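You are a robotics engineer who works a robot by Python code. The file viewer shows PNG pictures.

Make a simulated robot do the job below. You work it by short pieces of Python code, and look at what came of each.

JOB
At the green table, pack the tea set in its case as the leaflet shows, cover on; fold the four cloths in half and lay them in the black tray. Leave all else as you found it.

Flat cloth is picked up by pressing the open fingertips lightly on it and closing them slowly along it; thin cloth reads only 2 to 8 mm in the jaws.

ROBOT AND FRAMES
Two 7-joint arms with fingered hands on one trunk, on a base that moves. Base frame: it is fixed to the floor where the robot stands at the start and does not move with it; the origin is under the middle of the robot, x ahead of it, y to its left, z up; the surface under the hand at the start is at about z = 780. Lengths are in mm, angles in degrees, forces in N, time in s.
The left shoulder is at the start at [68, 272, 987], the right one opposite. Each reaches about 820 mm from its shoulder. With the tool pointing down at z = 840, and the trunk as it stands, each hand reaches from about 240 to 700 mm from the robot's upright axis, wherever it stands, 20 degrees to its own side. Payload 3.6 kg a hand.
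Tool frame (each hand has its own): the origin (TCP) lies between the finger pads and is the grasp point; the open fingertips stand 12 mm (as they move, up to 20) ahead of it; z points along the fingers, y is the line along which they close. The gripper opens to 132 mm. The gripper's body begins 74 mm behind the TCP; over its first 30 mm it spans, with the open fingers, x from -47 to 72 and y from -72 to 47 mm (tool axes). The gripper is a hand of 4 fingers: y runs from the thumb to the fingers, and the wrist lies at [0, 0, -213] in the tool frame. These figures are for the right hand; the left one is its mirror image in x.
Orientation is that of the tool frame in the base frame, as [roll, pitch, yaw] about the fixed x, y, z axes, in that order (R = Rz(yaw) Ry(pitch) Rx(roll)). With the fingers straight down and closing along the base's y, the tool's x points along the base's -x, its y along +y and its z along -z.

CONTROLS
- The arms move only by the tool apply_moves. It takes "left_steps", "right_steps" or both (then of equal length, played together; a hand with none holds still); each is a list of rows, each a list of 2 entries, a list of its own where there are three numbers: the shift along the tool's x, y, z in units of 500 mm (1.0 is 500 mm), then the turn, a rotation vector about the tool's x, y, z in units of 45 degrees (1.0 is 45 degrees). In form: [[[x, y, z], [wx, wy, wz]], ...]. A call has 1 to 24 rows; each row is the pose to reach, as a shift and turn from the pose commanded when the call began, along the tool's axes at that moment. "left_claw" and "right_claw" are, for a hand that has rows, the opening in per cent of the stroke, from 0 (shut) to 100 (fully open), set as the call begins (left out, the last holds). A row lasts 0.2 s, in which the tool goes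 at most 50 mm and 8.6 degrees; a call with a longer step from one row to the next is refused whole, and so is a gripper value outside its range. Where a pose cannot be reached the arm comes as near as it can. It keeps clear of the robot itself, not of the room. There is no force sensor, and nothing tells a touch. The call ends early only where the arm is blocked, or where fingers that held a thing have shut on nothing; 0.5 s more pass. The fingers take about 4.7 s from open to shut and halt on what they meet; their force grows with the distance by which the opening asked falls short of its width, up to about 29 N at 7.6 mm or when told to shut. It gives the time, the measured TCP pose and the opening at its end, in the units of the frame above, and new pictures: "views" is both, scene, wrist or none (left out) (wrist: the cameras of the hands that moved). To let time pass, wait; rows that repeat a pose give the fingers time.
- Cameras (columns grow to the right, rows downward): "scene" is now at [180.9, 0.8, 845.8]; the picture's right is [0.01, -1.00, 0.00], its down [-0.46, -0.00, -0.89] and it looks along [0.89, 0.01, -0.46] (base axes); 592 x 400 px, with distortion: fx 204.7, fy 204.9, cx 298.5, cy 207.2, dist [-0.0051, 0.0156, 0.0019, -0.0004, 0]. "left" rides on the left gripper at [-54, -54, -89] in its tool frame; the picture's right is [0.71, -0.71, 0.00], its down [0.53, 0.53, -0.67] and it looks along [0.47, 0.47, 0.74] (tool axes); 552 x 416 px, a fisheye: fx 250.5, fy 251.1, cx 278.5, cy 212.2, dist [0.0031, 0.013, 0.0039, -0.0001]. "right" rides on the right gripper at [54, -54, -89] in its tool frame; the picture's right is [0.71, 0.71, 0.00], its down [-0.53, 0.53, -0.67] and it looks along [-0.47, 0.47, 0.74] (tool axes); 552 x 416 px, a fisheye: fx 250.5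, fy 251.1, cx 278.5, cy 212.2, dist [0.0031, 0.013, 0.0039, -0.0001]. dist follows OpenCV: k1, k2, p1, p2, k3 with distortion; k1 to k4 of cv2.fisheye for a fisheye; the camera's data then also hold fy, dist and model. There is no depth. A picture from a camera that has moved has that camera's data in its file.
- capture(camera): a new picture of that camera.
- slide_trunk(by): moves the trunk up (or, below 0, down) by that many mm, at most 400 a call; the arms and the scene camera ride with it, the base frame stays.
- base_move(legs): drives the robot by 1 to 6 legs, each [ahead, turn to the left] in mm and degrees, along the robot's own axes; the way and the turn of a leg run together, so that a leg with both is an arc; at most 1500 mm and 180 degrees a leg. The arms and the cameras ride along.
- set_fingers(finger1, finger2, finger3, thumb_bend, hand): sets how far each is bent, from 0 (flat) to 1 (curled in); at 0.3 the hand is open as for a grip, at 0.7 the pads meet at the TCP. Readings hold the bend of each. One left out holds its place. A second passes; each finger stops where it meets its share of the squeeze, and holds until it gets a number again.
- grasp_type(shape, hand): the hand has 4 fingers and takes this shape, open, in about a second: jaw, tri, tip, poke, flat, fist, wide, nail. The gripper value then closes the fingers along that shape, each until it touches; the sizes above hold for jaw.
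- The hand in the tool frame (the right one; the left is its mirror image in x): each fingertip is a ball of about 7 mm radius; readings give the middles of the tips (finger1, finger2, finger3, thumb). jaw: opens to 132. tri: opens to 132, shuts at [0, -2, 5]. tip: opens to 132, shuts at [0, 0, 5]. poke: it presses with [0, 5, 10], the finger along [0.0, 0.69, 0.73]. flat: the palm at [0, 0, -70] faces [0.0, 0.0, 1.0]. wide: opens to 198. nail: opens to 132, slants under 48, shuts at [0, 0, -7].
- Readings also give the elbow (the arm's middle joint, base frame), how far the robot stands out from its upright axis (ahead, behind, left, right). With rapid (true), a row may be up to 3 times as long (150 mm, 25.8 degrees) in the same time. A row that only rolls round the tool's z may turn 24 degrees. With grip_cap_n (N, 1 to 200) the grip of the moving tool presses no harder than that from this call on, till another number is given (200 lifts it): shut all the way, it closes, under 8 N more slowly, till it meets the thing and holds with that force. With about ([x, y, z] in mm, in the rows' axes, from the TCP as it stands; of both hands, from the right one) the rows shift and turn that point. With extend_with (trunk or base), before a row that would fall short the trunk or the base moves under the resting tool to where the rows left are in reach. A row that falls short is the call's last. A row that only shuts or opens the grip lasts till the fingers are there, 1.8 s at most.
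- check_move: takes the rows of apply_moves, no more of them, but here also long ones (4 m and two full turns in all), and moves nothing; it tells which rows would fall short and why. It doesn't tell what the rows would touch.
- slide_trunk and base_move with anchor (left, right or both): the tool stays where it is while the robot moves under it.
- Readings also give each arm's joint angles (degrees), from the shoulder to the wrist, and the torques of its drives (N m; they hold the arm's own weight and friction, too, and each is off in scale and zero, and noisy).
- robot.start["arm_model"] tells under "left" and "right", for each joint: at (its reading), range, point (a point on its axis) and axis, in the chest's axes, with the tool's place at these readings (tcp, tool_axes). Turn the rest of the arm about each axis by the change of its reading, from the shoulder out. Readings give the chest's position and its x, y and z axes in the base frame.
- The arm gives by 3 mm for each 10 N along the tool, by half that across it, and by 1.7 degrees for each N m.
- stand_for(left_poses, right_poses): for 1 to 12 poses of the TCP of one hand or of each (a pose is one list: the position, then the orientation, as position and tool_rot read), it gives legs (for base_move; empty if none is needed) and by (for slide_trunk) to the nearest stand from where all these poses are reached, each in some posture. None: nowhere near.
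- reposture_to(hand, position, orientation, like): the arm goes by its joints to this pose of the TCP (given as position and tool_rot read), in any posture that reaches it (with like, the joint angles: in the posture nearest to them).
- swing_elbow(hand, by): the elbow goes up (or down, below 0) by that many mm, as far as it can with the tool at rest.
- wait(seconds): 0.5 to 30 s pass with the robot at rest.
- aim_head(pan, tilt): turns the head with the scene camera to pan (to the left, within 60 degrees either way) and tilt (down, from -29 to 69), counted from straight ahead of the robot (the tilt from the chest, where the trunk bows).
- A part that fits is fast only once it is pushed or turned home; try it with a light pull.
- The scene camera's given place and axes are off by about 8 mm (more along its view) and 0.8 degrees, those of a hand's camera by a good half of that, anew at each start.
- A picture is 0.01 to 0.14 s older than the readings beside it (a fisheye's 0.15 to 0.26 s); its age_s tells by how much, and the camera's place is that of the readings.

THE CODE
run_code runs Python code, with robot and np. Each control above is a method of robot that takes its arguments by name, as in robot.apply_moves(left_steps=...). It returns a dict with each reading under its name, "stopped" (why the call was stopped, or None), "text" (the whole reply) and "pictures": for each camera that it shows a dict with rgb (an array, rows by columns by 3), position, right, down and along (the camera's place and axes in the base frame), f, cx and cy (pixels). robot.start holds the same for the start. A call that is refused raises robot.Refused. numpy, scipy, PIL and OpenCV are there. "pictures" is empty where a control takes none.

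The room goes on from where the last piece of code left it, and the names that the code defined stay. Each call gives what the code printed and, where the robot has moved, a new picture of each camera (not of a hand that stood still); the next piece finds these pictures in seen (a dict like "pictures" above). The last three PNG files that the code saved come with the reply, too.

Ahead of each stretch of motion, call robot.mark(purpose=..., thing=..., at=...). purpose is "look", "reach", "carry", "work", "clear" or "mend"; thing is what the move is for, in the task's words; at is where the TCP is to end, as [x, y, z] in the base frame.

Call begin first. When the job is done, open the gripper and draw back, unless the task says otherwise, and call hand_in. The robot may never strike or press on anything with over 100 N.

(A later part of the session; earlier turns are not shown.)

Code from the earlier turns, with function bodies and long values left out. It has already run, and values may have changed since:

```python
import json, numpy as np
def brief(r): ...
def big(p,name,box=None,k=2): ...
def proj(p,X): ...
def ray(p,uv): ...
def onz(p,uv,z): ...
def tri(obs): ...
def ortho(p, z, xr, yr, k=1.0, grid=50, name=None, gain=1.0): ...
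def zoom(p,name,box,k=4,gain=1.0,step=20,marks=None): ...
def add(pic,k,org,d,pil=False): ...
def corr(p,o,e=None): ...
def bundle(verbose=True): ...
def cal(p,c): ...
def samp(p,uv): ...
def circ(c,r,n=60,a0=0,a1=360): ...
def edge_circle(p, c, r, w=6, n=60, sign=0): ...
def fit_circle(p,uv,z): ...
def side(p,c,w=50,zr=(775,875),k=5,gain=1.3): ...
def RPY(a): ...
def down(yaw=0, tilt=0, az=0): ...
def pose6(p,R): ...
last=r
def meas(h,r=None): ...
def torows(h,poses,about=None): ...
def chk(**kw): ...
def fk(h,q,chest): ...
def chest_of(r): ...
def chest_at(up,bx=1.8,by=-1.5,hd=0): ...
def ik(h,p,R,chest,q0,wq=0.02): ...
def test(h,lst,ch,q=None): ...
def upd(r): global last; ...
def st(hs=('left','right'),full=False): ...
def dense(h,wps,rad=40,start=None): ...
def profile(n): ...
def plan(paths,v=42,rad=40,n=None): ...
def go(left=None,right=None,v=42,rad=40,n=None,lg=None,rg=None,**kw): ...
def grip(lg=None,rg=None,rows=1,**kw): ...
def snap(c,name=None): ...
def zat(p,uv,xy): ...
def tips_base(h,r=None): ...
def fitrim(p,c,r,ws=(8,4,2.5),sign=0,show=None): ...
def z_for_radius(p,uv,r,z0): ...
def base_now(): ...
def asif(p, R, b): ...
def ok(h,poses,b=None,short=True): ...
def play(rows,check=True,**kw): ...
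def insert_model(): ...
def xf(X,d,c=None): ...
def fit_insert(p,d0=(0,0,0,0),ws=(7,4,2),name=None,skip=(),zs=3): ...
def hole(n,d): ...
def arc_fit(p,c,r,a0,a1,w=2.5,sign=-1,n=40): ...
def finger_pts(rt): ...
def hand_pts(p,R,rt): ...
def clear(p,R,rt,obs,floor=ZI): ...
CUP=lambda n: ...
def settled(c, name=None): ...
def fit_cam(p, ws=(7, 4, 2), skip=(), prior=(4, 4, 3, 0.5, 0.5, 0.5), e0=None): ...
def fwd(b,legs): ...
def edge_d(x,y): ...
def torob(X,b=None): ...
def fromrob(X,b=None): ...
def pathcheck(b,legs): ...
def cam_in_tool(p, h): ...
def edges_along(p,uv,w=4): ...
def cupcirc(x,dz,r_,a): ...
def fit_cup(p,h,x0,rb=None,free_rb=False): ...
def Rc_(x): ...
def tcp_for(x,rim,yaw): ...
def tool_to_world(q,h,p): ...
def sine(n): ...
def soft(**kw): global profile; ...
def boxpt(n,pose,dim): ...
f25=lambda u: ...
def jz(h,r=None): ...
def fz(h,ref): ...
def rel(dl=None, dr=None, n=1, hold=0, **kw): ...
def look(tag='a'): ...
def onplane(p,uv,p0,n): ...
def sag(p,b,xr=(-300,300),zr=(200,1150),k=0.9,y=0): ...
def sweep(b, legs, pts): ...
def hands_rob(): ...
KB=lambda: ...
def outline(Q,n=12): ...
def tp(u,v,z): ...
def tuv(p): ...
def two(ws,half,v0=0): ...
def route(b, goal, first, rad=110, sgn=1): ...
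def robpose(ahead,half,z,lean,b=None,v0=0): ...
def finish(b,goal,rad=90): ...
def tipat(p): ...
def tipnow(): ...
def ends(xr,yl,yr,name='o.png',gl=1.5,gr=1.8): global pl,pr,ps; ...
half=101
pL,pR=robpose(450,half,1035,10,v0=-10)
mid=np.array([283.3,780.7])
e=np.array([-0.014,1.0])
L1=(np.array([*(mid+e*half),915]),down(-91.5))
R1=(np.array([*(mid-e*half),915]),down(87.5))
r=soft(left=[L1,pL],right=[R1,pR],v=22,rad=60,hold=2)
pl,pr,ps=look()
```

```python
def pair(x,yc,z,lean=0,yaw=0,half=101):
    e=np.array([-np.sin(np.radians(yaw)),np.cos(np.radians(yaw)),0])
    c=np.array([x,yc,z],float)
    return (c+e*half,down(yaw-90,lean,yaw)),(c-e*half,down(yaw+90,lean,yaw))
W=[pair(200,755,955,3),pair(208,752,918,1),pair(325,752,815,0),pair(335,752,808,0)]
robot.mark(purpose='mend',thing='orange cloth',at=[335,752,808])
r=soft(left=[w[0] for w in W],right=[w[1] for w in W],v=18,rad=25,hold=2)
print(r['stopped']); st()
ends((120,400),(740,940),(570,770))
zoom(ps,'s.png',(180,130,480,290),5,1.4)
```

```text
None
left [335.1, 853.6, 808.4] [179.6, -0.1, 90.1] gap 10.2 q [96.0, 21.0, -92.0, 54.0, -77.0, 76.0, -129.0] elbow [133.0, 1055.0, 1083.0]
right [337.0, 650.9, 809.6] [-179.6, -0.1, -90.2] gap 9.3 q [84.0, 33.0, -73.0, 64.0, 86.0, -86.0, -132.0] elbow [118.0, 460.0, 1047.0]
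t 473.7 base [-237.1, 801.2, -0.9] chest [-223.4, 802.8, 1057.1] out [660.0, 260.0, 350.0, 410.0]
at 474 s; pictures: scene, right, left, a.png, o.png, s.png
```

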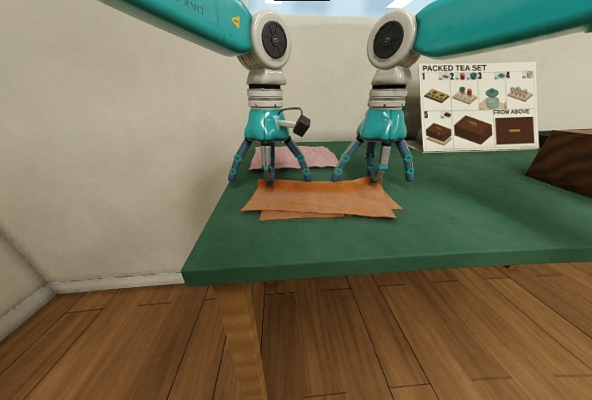

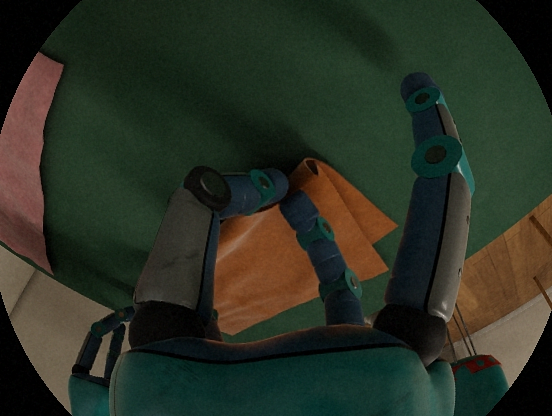

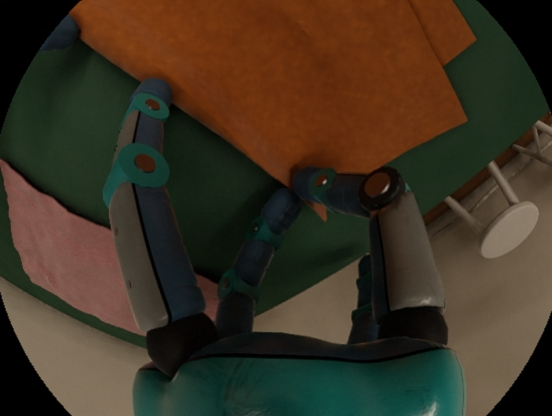

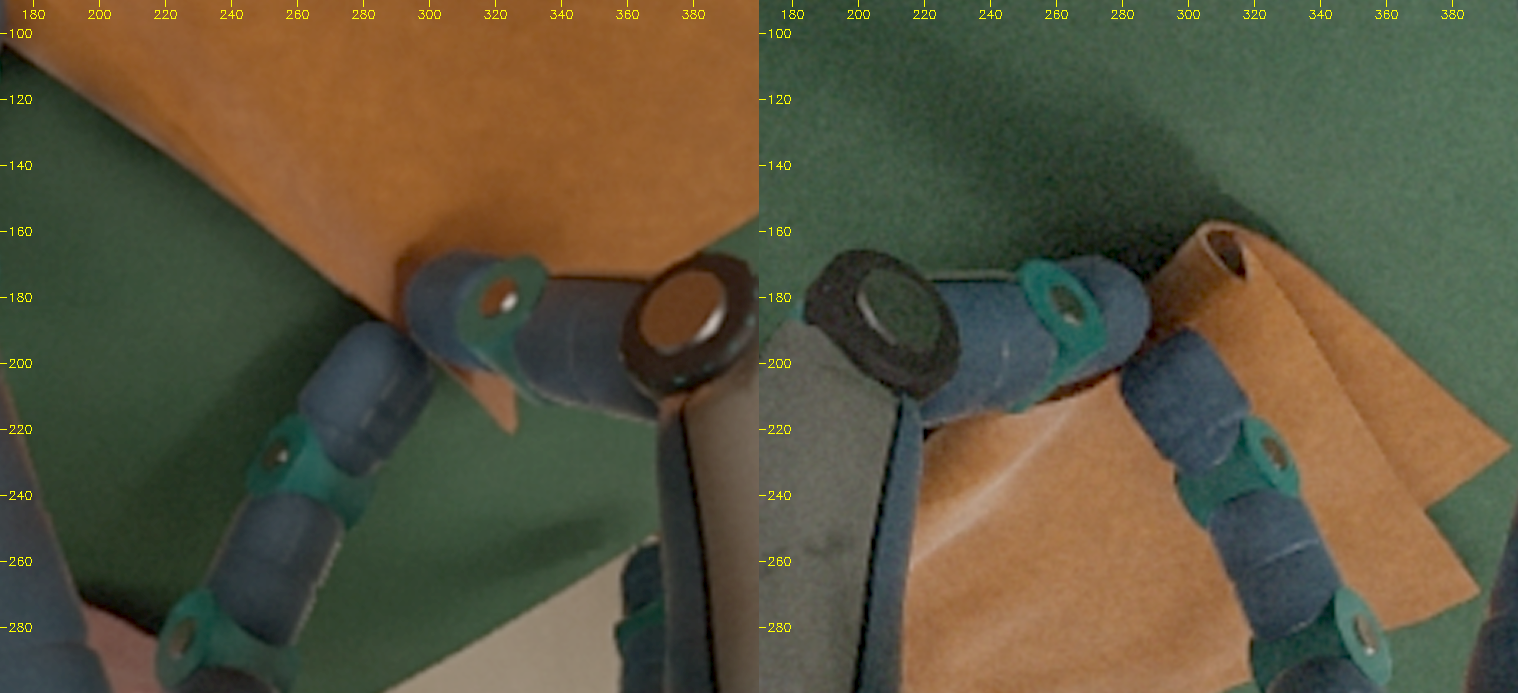

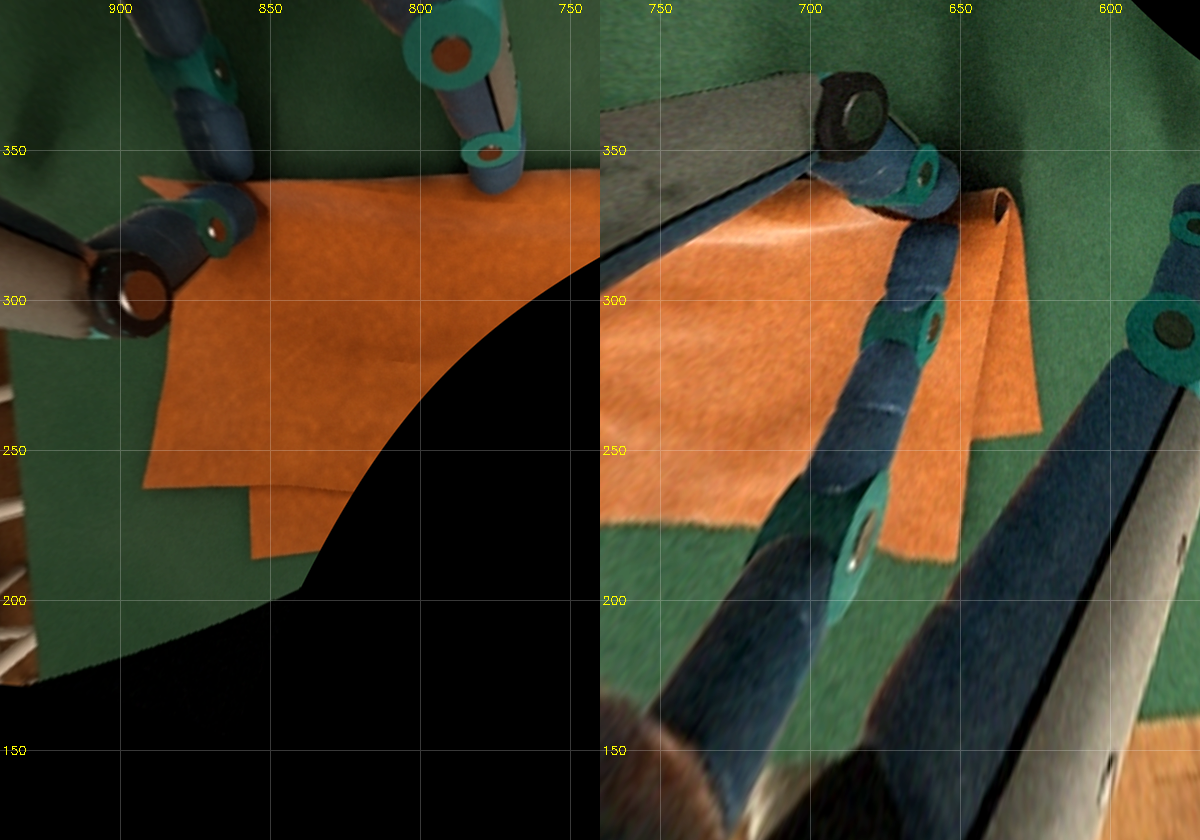

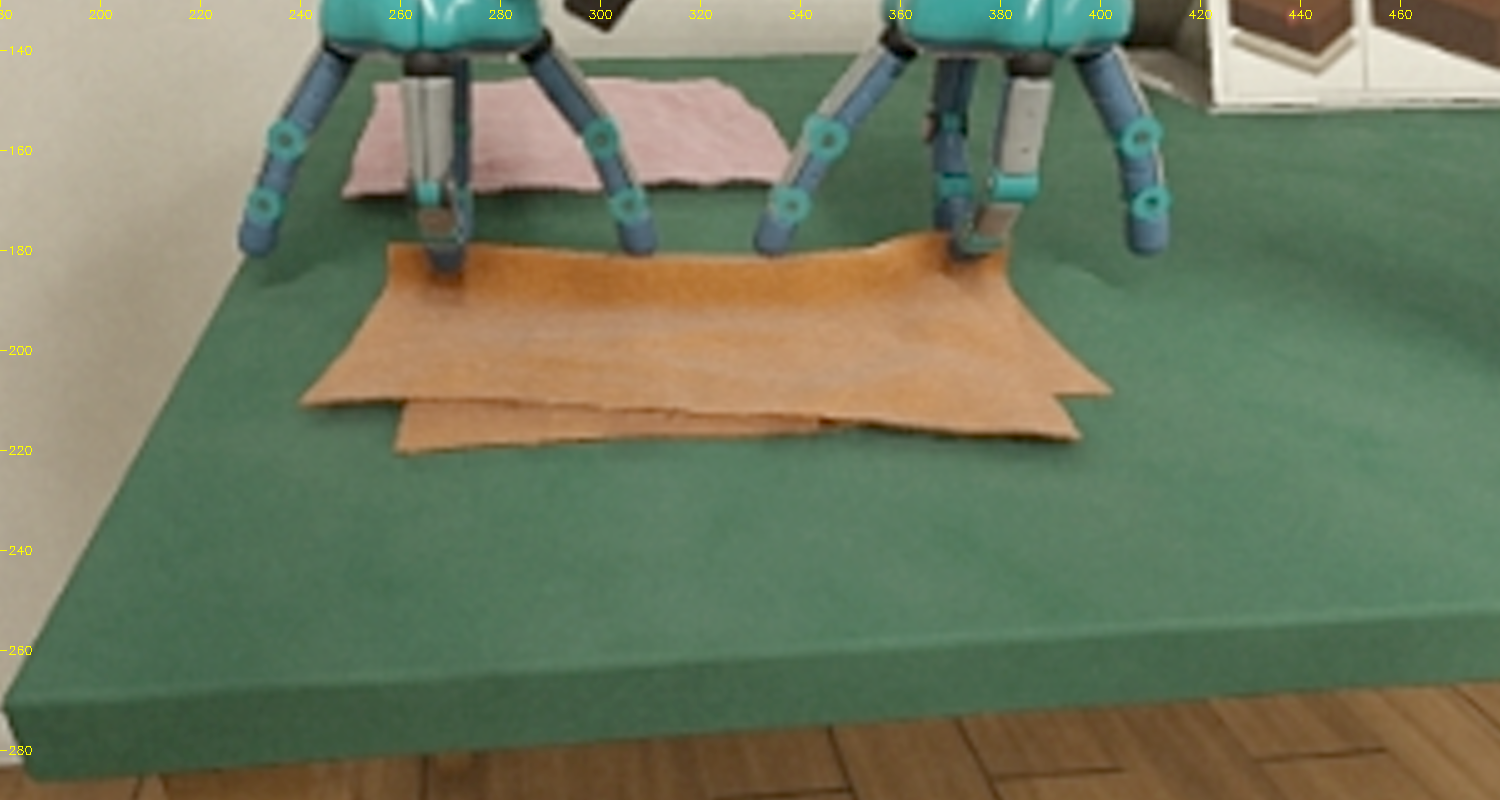

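```python
robot.mark(purpose='mend',thing='orange cloth',at=[270,770,815])
W=[pair(345,752,803,0)]
soft(left=[w[0] for w in W],right=[w[1] for w in W],v=8,rad=5)
grip(26,26,grip_cap_n=30)
RLo=down(-93); RRo=down(95)
r=soft(left=[(np.array([345,854,838.]),down(-90)),(np.array([285,868,838.]),RLo),(np.array([275,869,818.]),RLo)],
       right=[(np.array([345,651,838.]),down(90)),(np.array([265,672,838.]),RRo),(np.array([253,674,818.]),RRo)],v=22,rad=20,lg=46,rg=52,hold=2)
print(r['stopped']); st(full=True)
ends((170,400),(760,940),(590,770))
zoom(ps,'s.png',(180,130,480,290),5,1.4)
```

```text
None
left [275.5, 868.7, 818.1] [-179.7, 0.3, 86.9] gap 44.3 q [98.0, 32.0, -93.0, 78.0, -78.0, 73.0, -118.0] elbow [131.0, 1109.0, 1110.0]
   tips [[-95.8, 0.6, -9.2], [-0.3, 29.1, 5.4], [95.8, 0.7, -8.4], [0.0, -29.3, 6.3]] bend [0.05, 0.56, 0.05, 0.57] tau [15.53, 4.3, 5.13, -0.68, 0.01, -0.05, 0.08]
right [253.2, 674.7, 818.0] [179.7, 0.1, -85.2] gap 51.9 q [84.0, 40.0, -74.0, 90.0, 87.0, -86.0, -119.0] elbow [109.0, 424.0, 1055.0]
   tips [[93.5, -0.7, -5.7], [-0.3, 32.7, 5.7], [-94.7, 0.1, -8.0], [-0.2, -33.2, 5.3]] bend [0.08, 0.54, 0.06, 0.54] tau [14.13, 4.09, 6.27, 0.23, 0.08, -0.01, 0.02]
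t 478.6 base [-237.1, 801.2, -0.9] chest [-223.4, 802.8, 1056.8] out [580.0, 260.0, 390.0, 440.0]
at 479 s; pictures: scene, right, left, a.png, o.png, s.png
```

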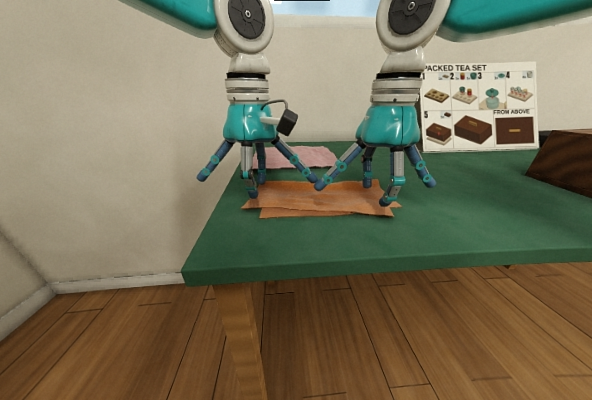

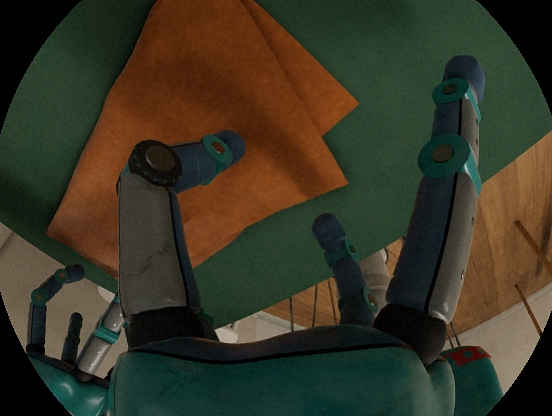

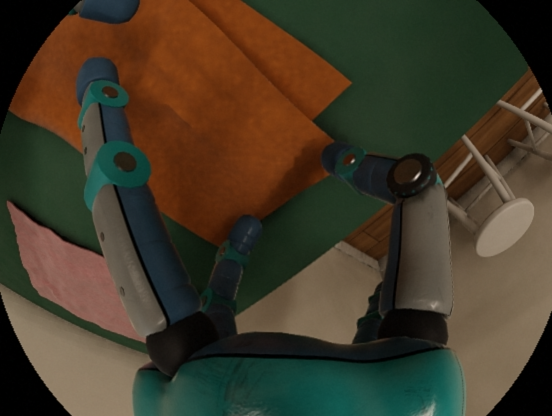

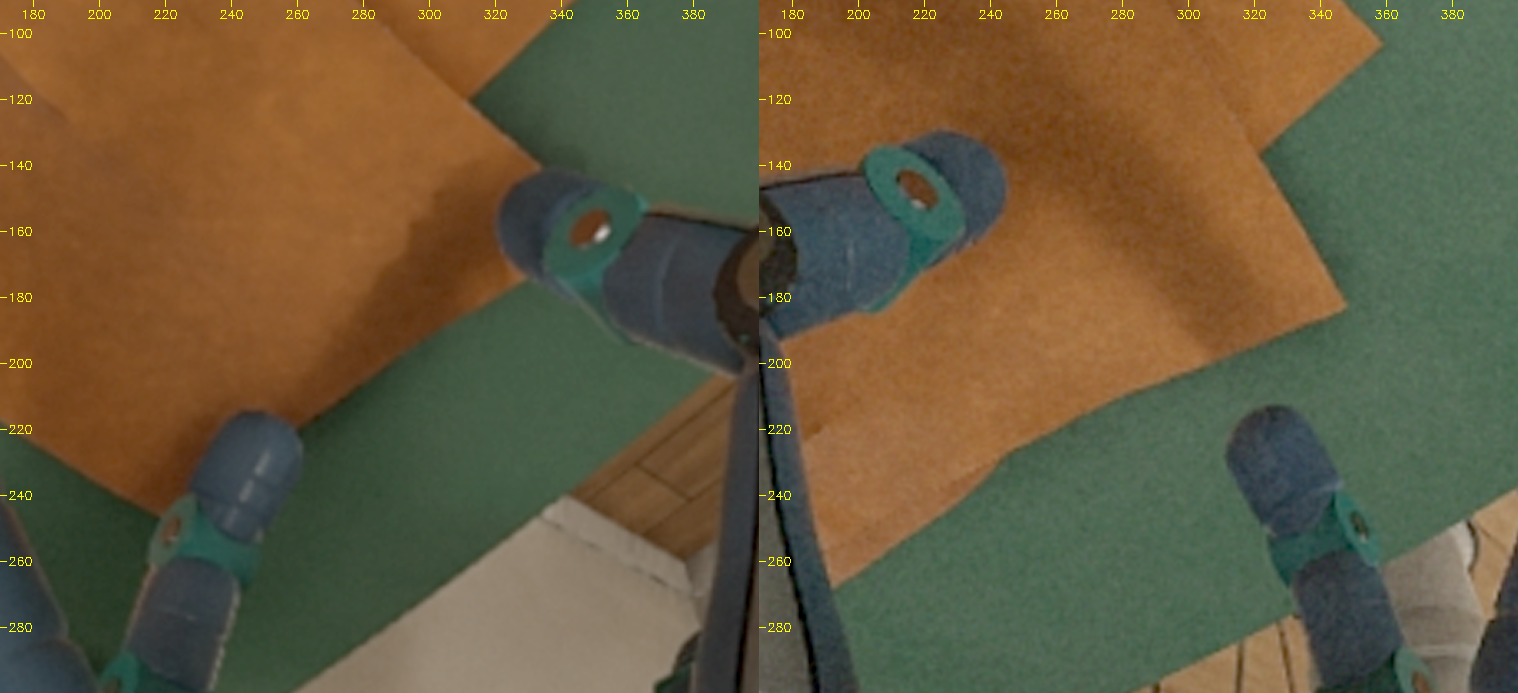

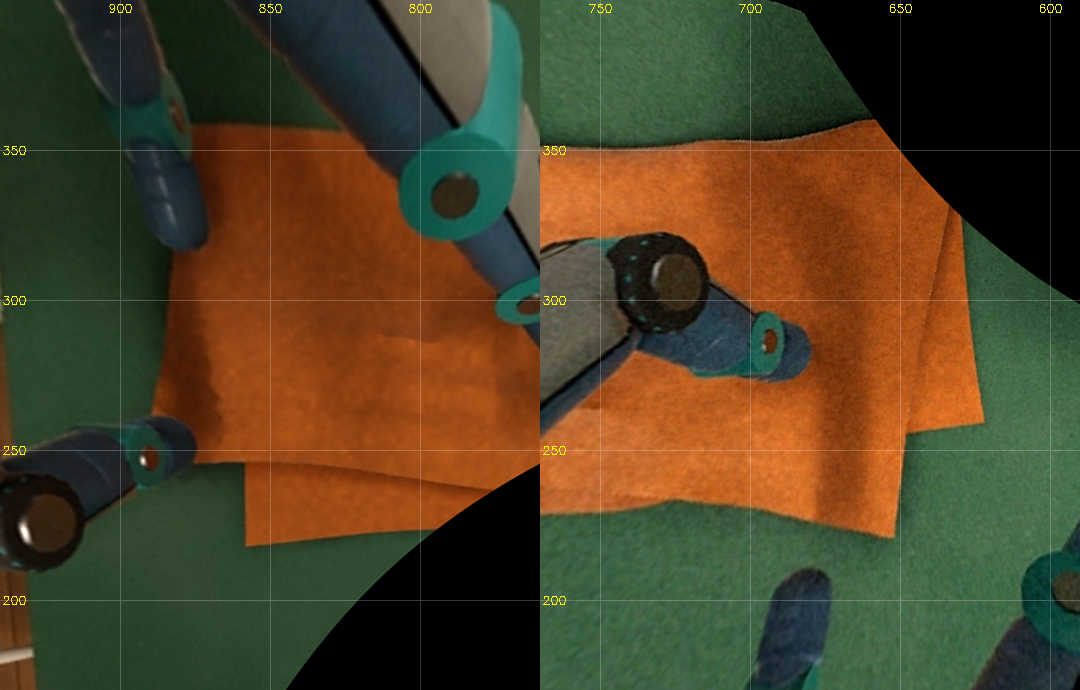

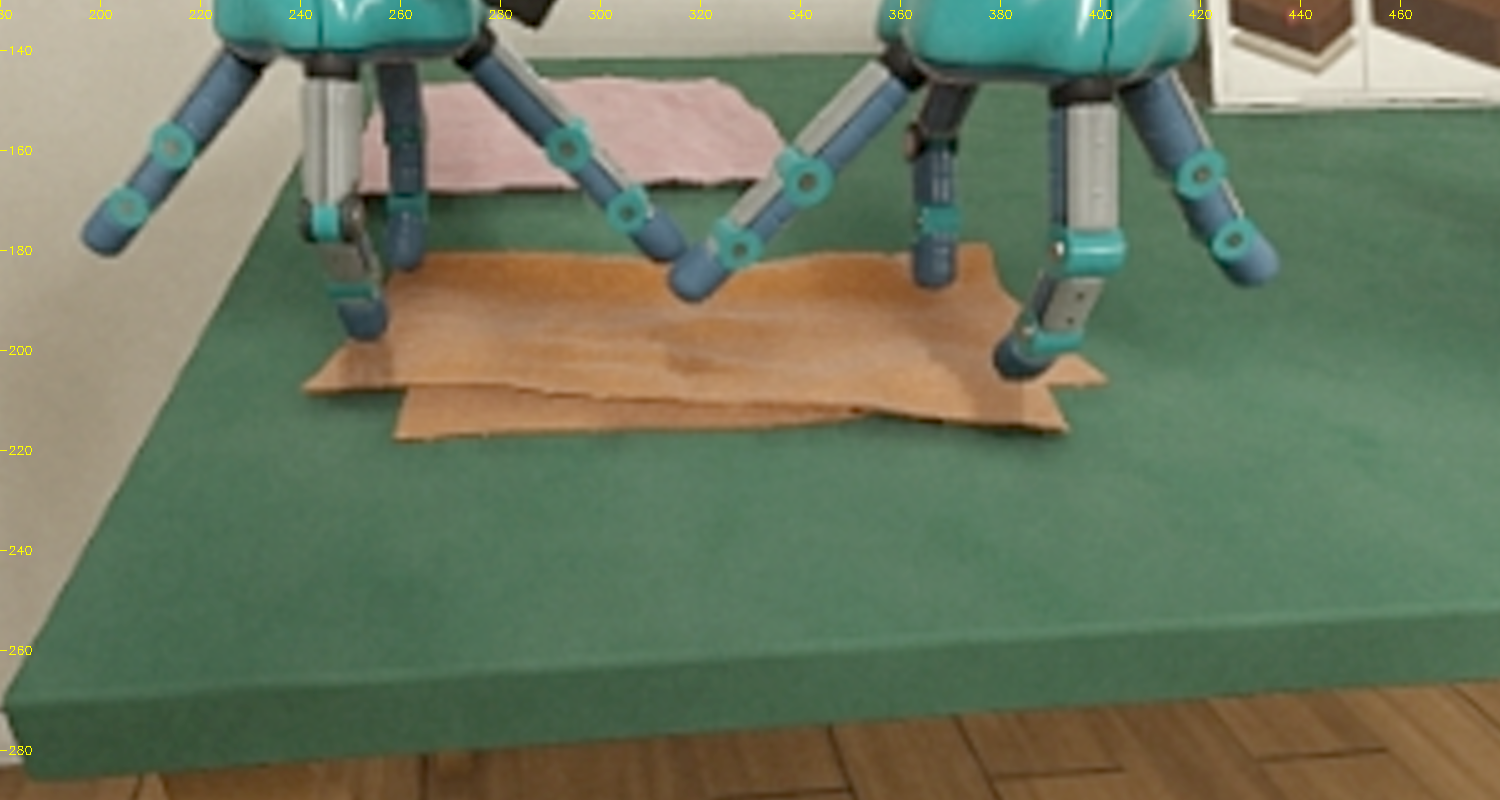

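```python
RLo=down(-91); RRo=down(95)
robot.mark(purpose='mend',thing='orange cloth',at=[278,771,795])
soft(left=[(np.array([287,869,807.]),RLo)],right=[(np.array([271,674,807.]),RRo)],v=10,rad=5,hold=1)
ref=last
go(left=[(np.array([287,869,795.]),RLo)],right=[(np.array([271,674,795.]),RRo)],v=5,rad=3,hold=1)
st(full=True); print(fz('left',ref),fz('right',ref))
ends((170,400),(760,940),(590,770))
```

```text
left [287.7, 869.0, 797.4] [179.6, -0.1, 89.2] gap 45.2 q [96.0, 29.0, -94.0, 74.0, -79.0, 72.0, -118.0] elbow [133.0, 1100.0, 1096.0]
   tips [[-95.8, 0.6, -9.2], [-0.3, 29.1, 5.4], [95.8, 0.7, -8.4], [-0.3, -29.3, 5.9]] bend [0.05, 0.56, 0.05, 0.57] tau [14.17, 3.46, 3.86, -0.29, 0.19, -0.25, 0.13]
right [271.8, 674.1, 797.2] [-179.8, 0.0, -84.7] gap 52.8 q [82.0, 37.0, -75.0, 84.0, 85.0, -84.0, -123.0] elbow [111.0, 434.0, 1042.0]
   tips [[93.5, -0.7, -5.7], [-0.3, 32.7, 5.7], [-94.7, 0.1, -8.0], [-0.2, -33.2, 5.3]] bend [0.08, 0.54, 0.06, 0.54] tau [12.71, 3.13, 5.13, 0.13, 0.1, 0.25, 0.03]
t 480.7 base [-237.1, 801.2, -0.9] chest [-223.8, 802.8, 1056.8] out [590.0, 260.0, 380.0, 430.0]
3.4 3.7
at 481 s; pictures: scene, right, left, a.png, o.png
```

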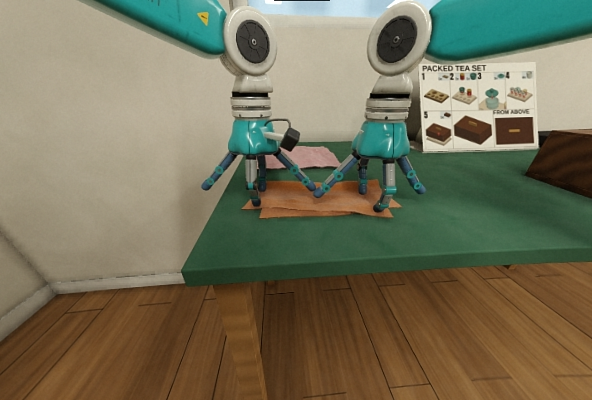

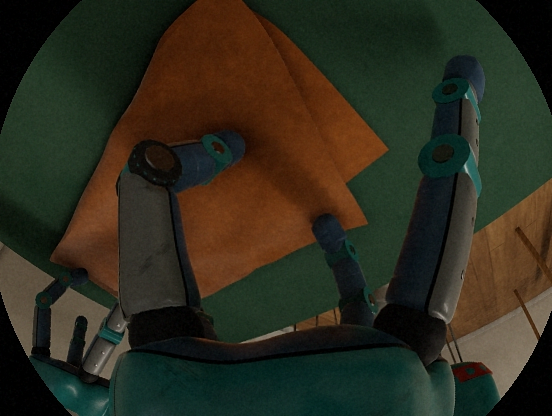

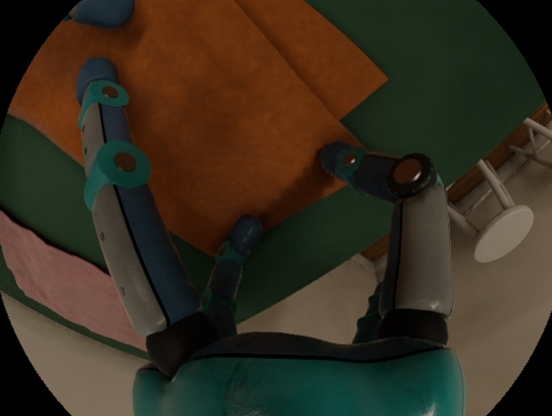

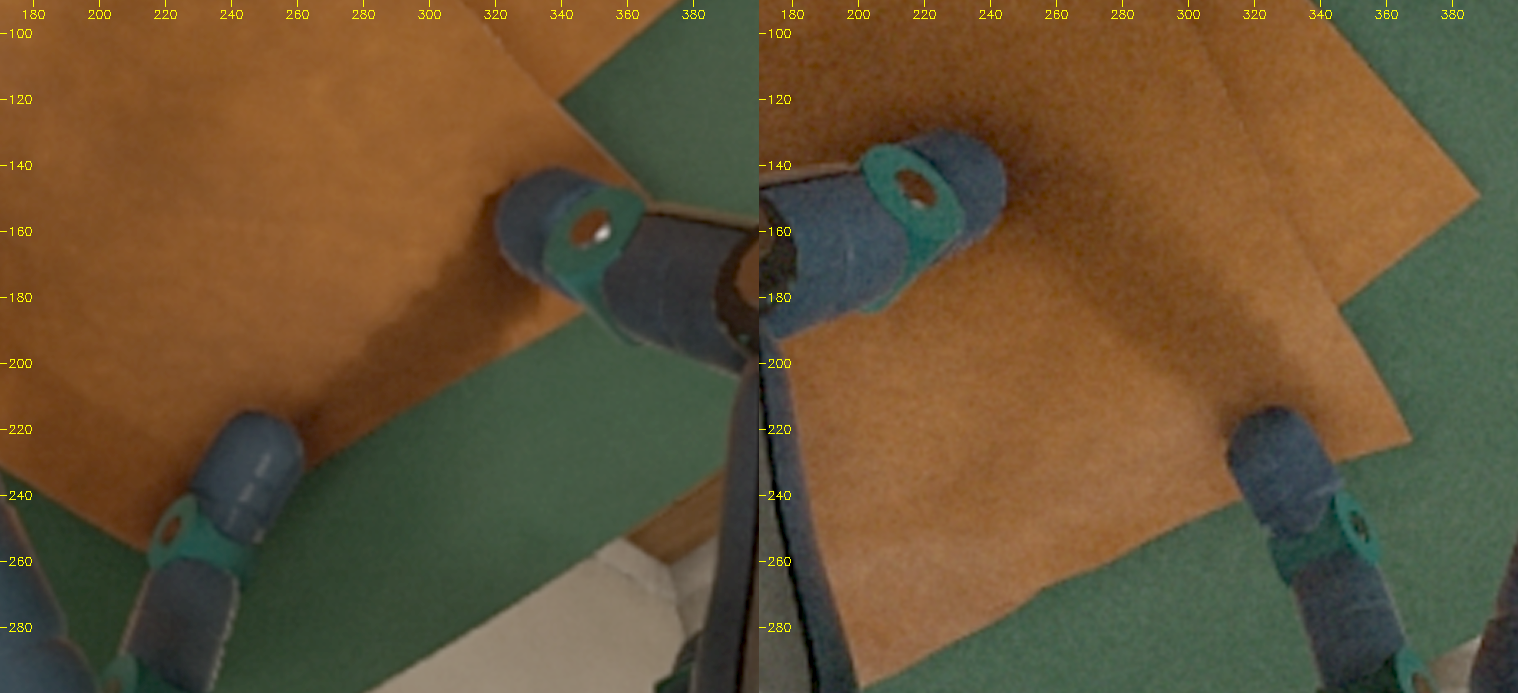

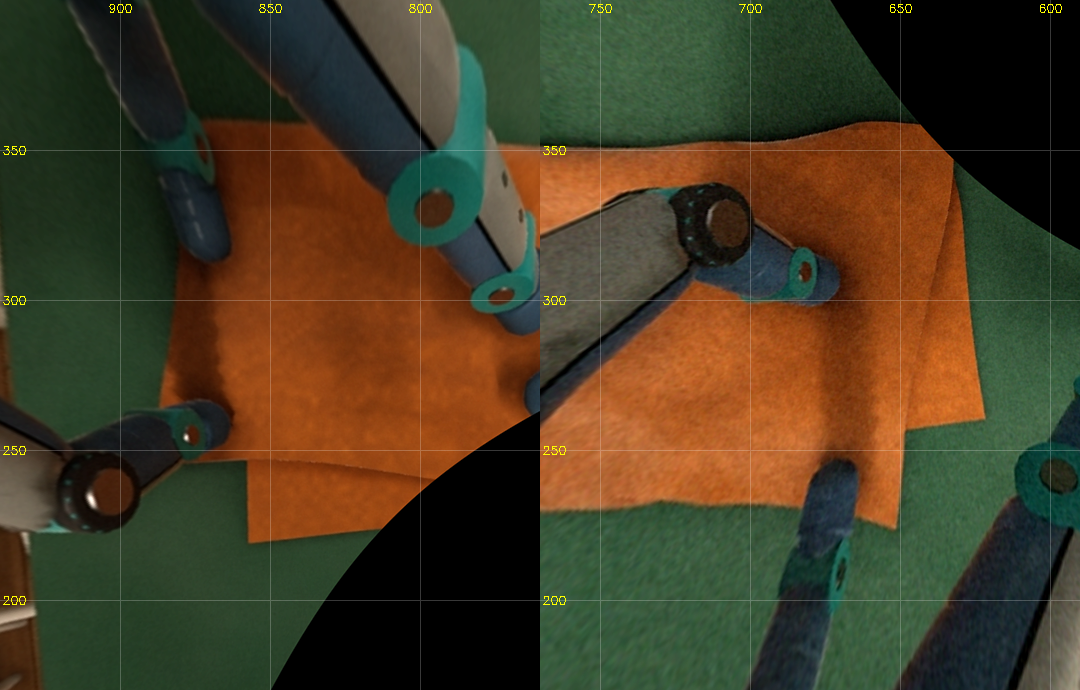

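```python
r=rel(dl=[4,0,-1.5],dr=[4,0,-1.5],n=6,hold=6,left_claw=0,right_claw=0,grip_cap_n=7)
print(r['stopped']); st(full=True); print(fz('left',ref),fz('right',ref))
ends((170,400),(760,940),(590,770))
zoom(ps,'s.png',(180,130,480,290),5,1.4)
```

```text
None
left [290.6, 868.6, 795.5] [179.8, -0.1, 89.1] gap 12.5 q [96.0, 29.0, -94.0, 73.0, -79.0, 72.0, -119.0] elbow [133.0, 1098.0, 1093.0]
   tips [[-75.9, 0.0, 2.6], [-0.2, 9.2, 1.3], [75.5, 0.1, 3.5], [-0.6, -5.1, 2.8]] bend [0.27, 0.71, 0.27, 0.68] tau [14.83, 4.09, 4.36, -0.68, -0.07, -0.07, 0.05]
right [275.7, 674.8, 794.7] [-179.8, 0.2, -84.8] gap 13.3 q [82.0, 37.0, -75.0, 83.0, 85.0, -84.0, -124.0] elbow [112.0, 437.0, 1041.0]
   tips [[75.7, -0.3, 3.7], [-0.1, 14.1, 2.9], [-78.4, -0.1, 3.4], [-0.1, -0.8, 2.2]] bend [0.27, 0.67, 0.25, 0.73] tau [12.89, 4.37, 4.89, 0.07, -0.22, 0.03, 0.06]
t 484.8 base [-237.1, 801.2, -0.9] chest [-223.9, 802.9, 1056.7] out [600.0, 260.0, 380.0, 430.0]
1.7 3.2
at 485 s; pictures: scene, right, left, a.png, o.png, s.png
```

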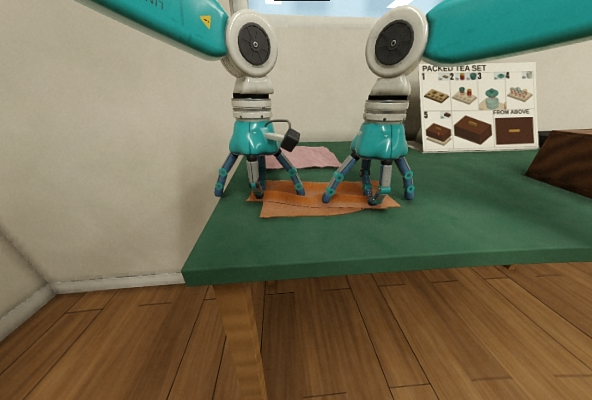

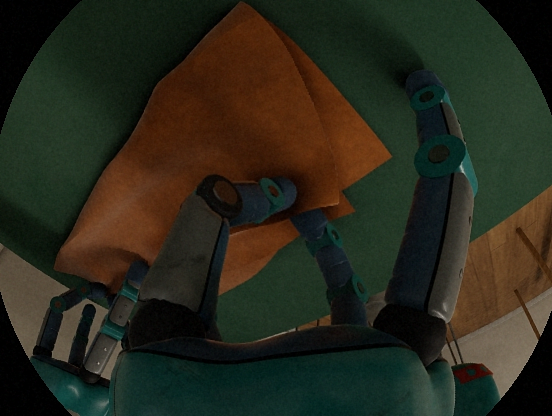

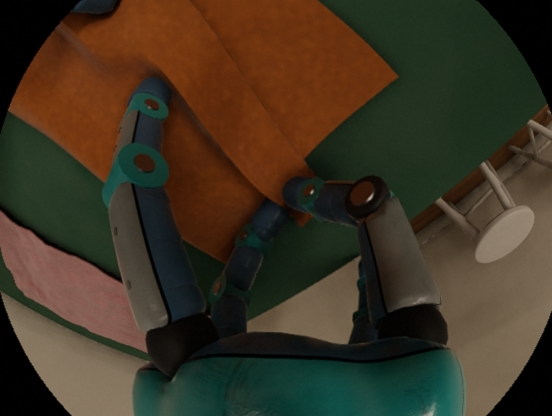

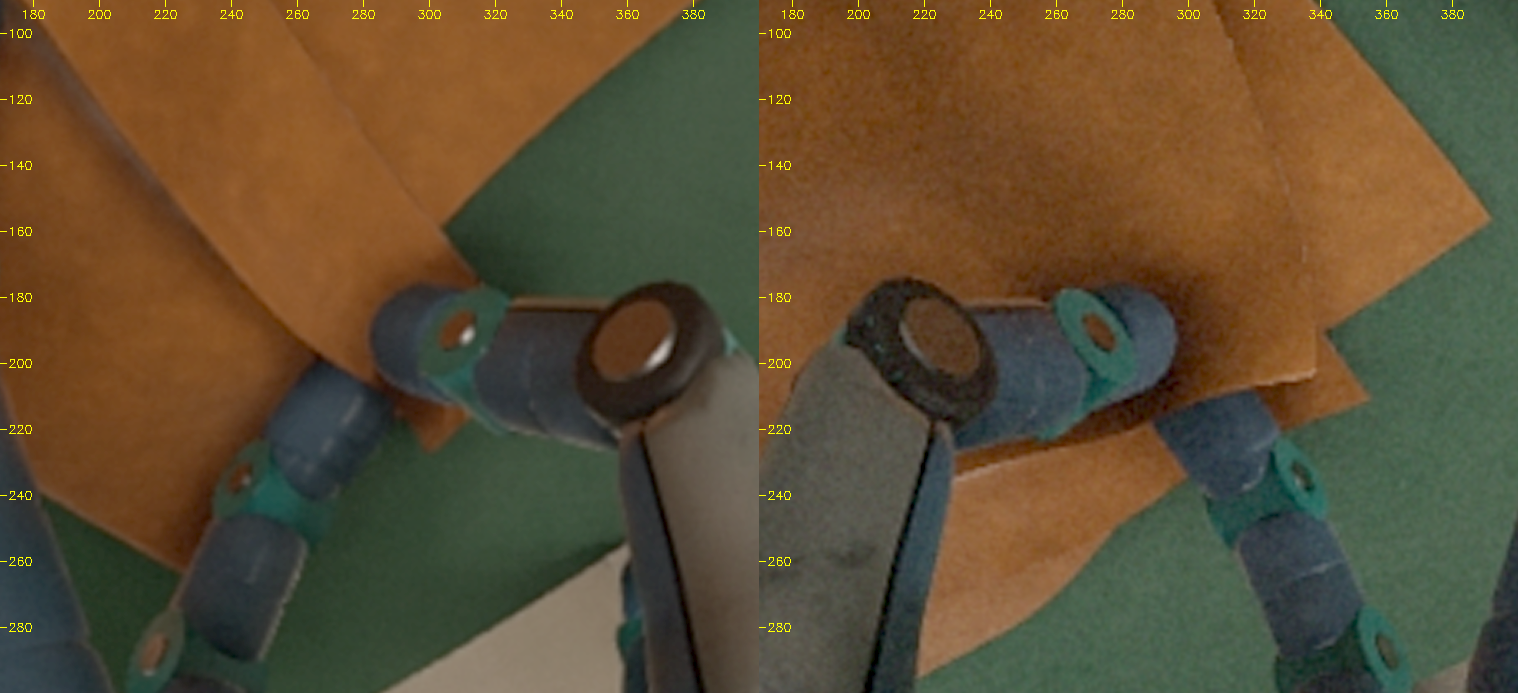

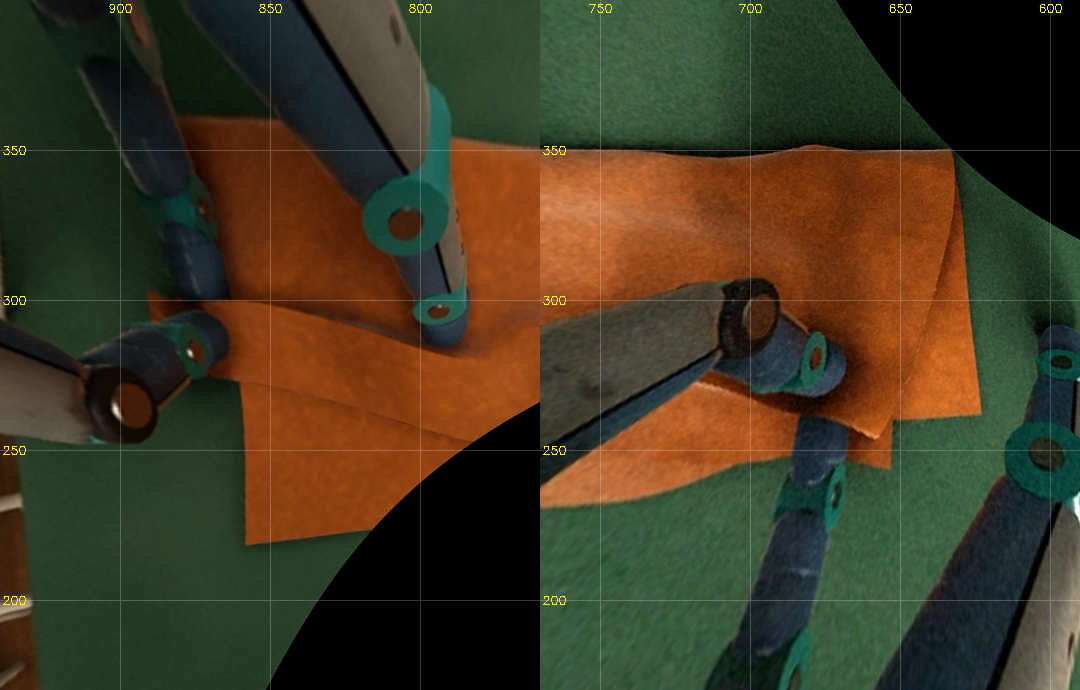

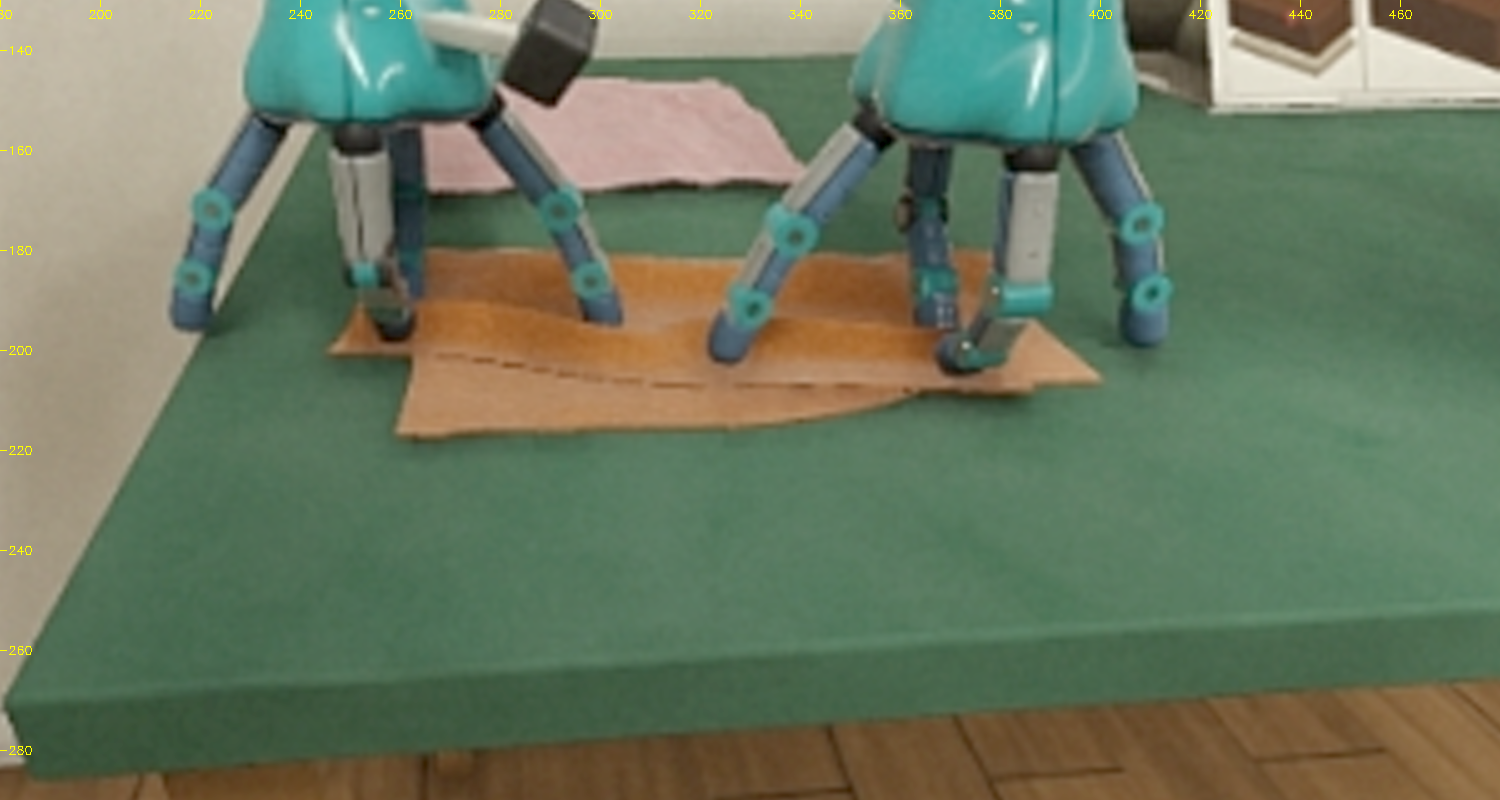

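```python
robot.mark(purpose='carry',thing='orange cloth',at=[300,771,835])
W=[(np.array([300,869,838.]),down(-90)),(np.array([297,673,838.]),down(90))]
r=soft(left=[W[0]],right=[W[1]],v=9,rad=5,hold=2)
print(r['stopped']); st(full=True)
pl,pr,ps=look()
zoom(ps,'s.png',(180,130,480,290),5,1.4)
```

```text
None
left [300.3, 869.2, 836.6] [-180.0, -0.1, 90.1] gap 12.2 q [99.0, 30.0, -92.0, 71.0, -76.0, 76.0, -120.0] elbow [132.0, 1097.0, 1113.0]
   tips [[-76.1, -0.5, 4.2], [-0.2, 9.2, 1.3], [75.4, -0.2, 4.3], [-0.6, -5.1, 2.8]] bend [0.27, 0.71, 0.28, 0.69] tau [16.5, 5.31, 4.88, -1.06, -0.01, -0.05, 0.09]
right [296.9, 672.5, 836.9] [-180.0, -0.5, -89.8] gap 12.7 q [86.0, 36.0, -73.0, 77.0, 88.0, -88.0, -123.0] elbow [116.0, 448.0, 1062.0]
   tips [[75.1, 0.3, 3.3], [-0.1, 12.6, 2.6], [-76.2, 0.7, 4.0], [-0.1, -0.8, 2.2]] bend [0.28, 0.68, 0.27, 0.73] tau [14.73, 4.31, 5.87, 0.0, -0.01, 0.06, 0.03]
t 486.9 base [-237.1, 801.2, -0.9] chest [-223.3, 803.0, 1056.8] out [620.0, 260.0, 380.0, 420.0]
at 487 s; pictures: scene, right, left, a.png, s.png
```

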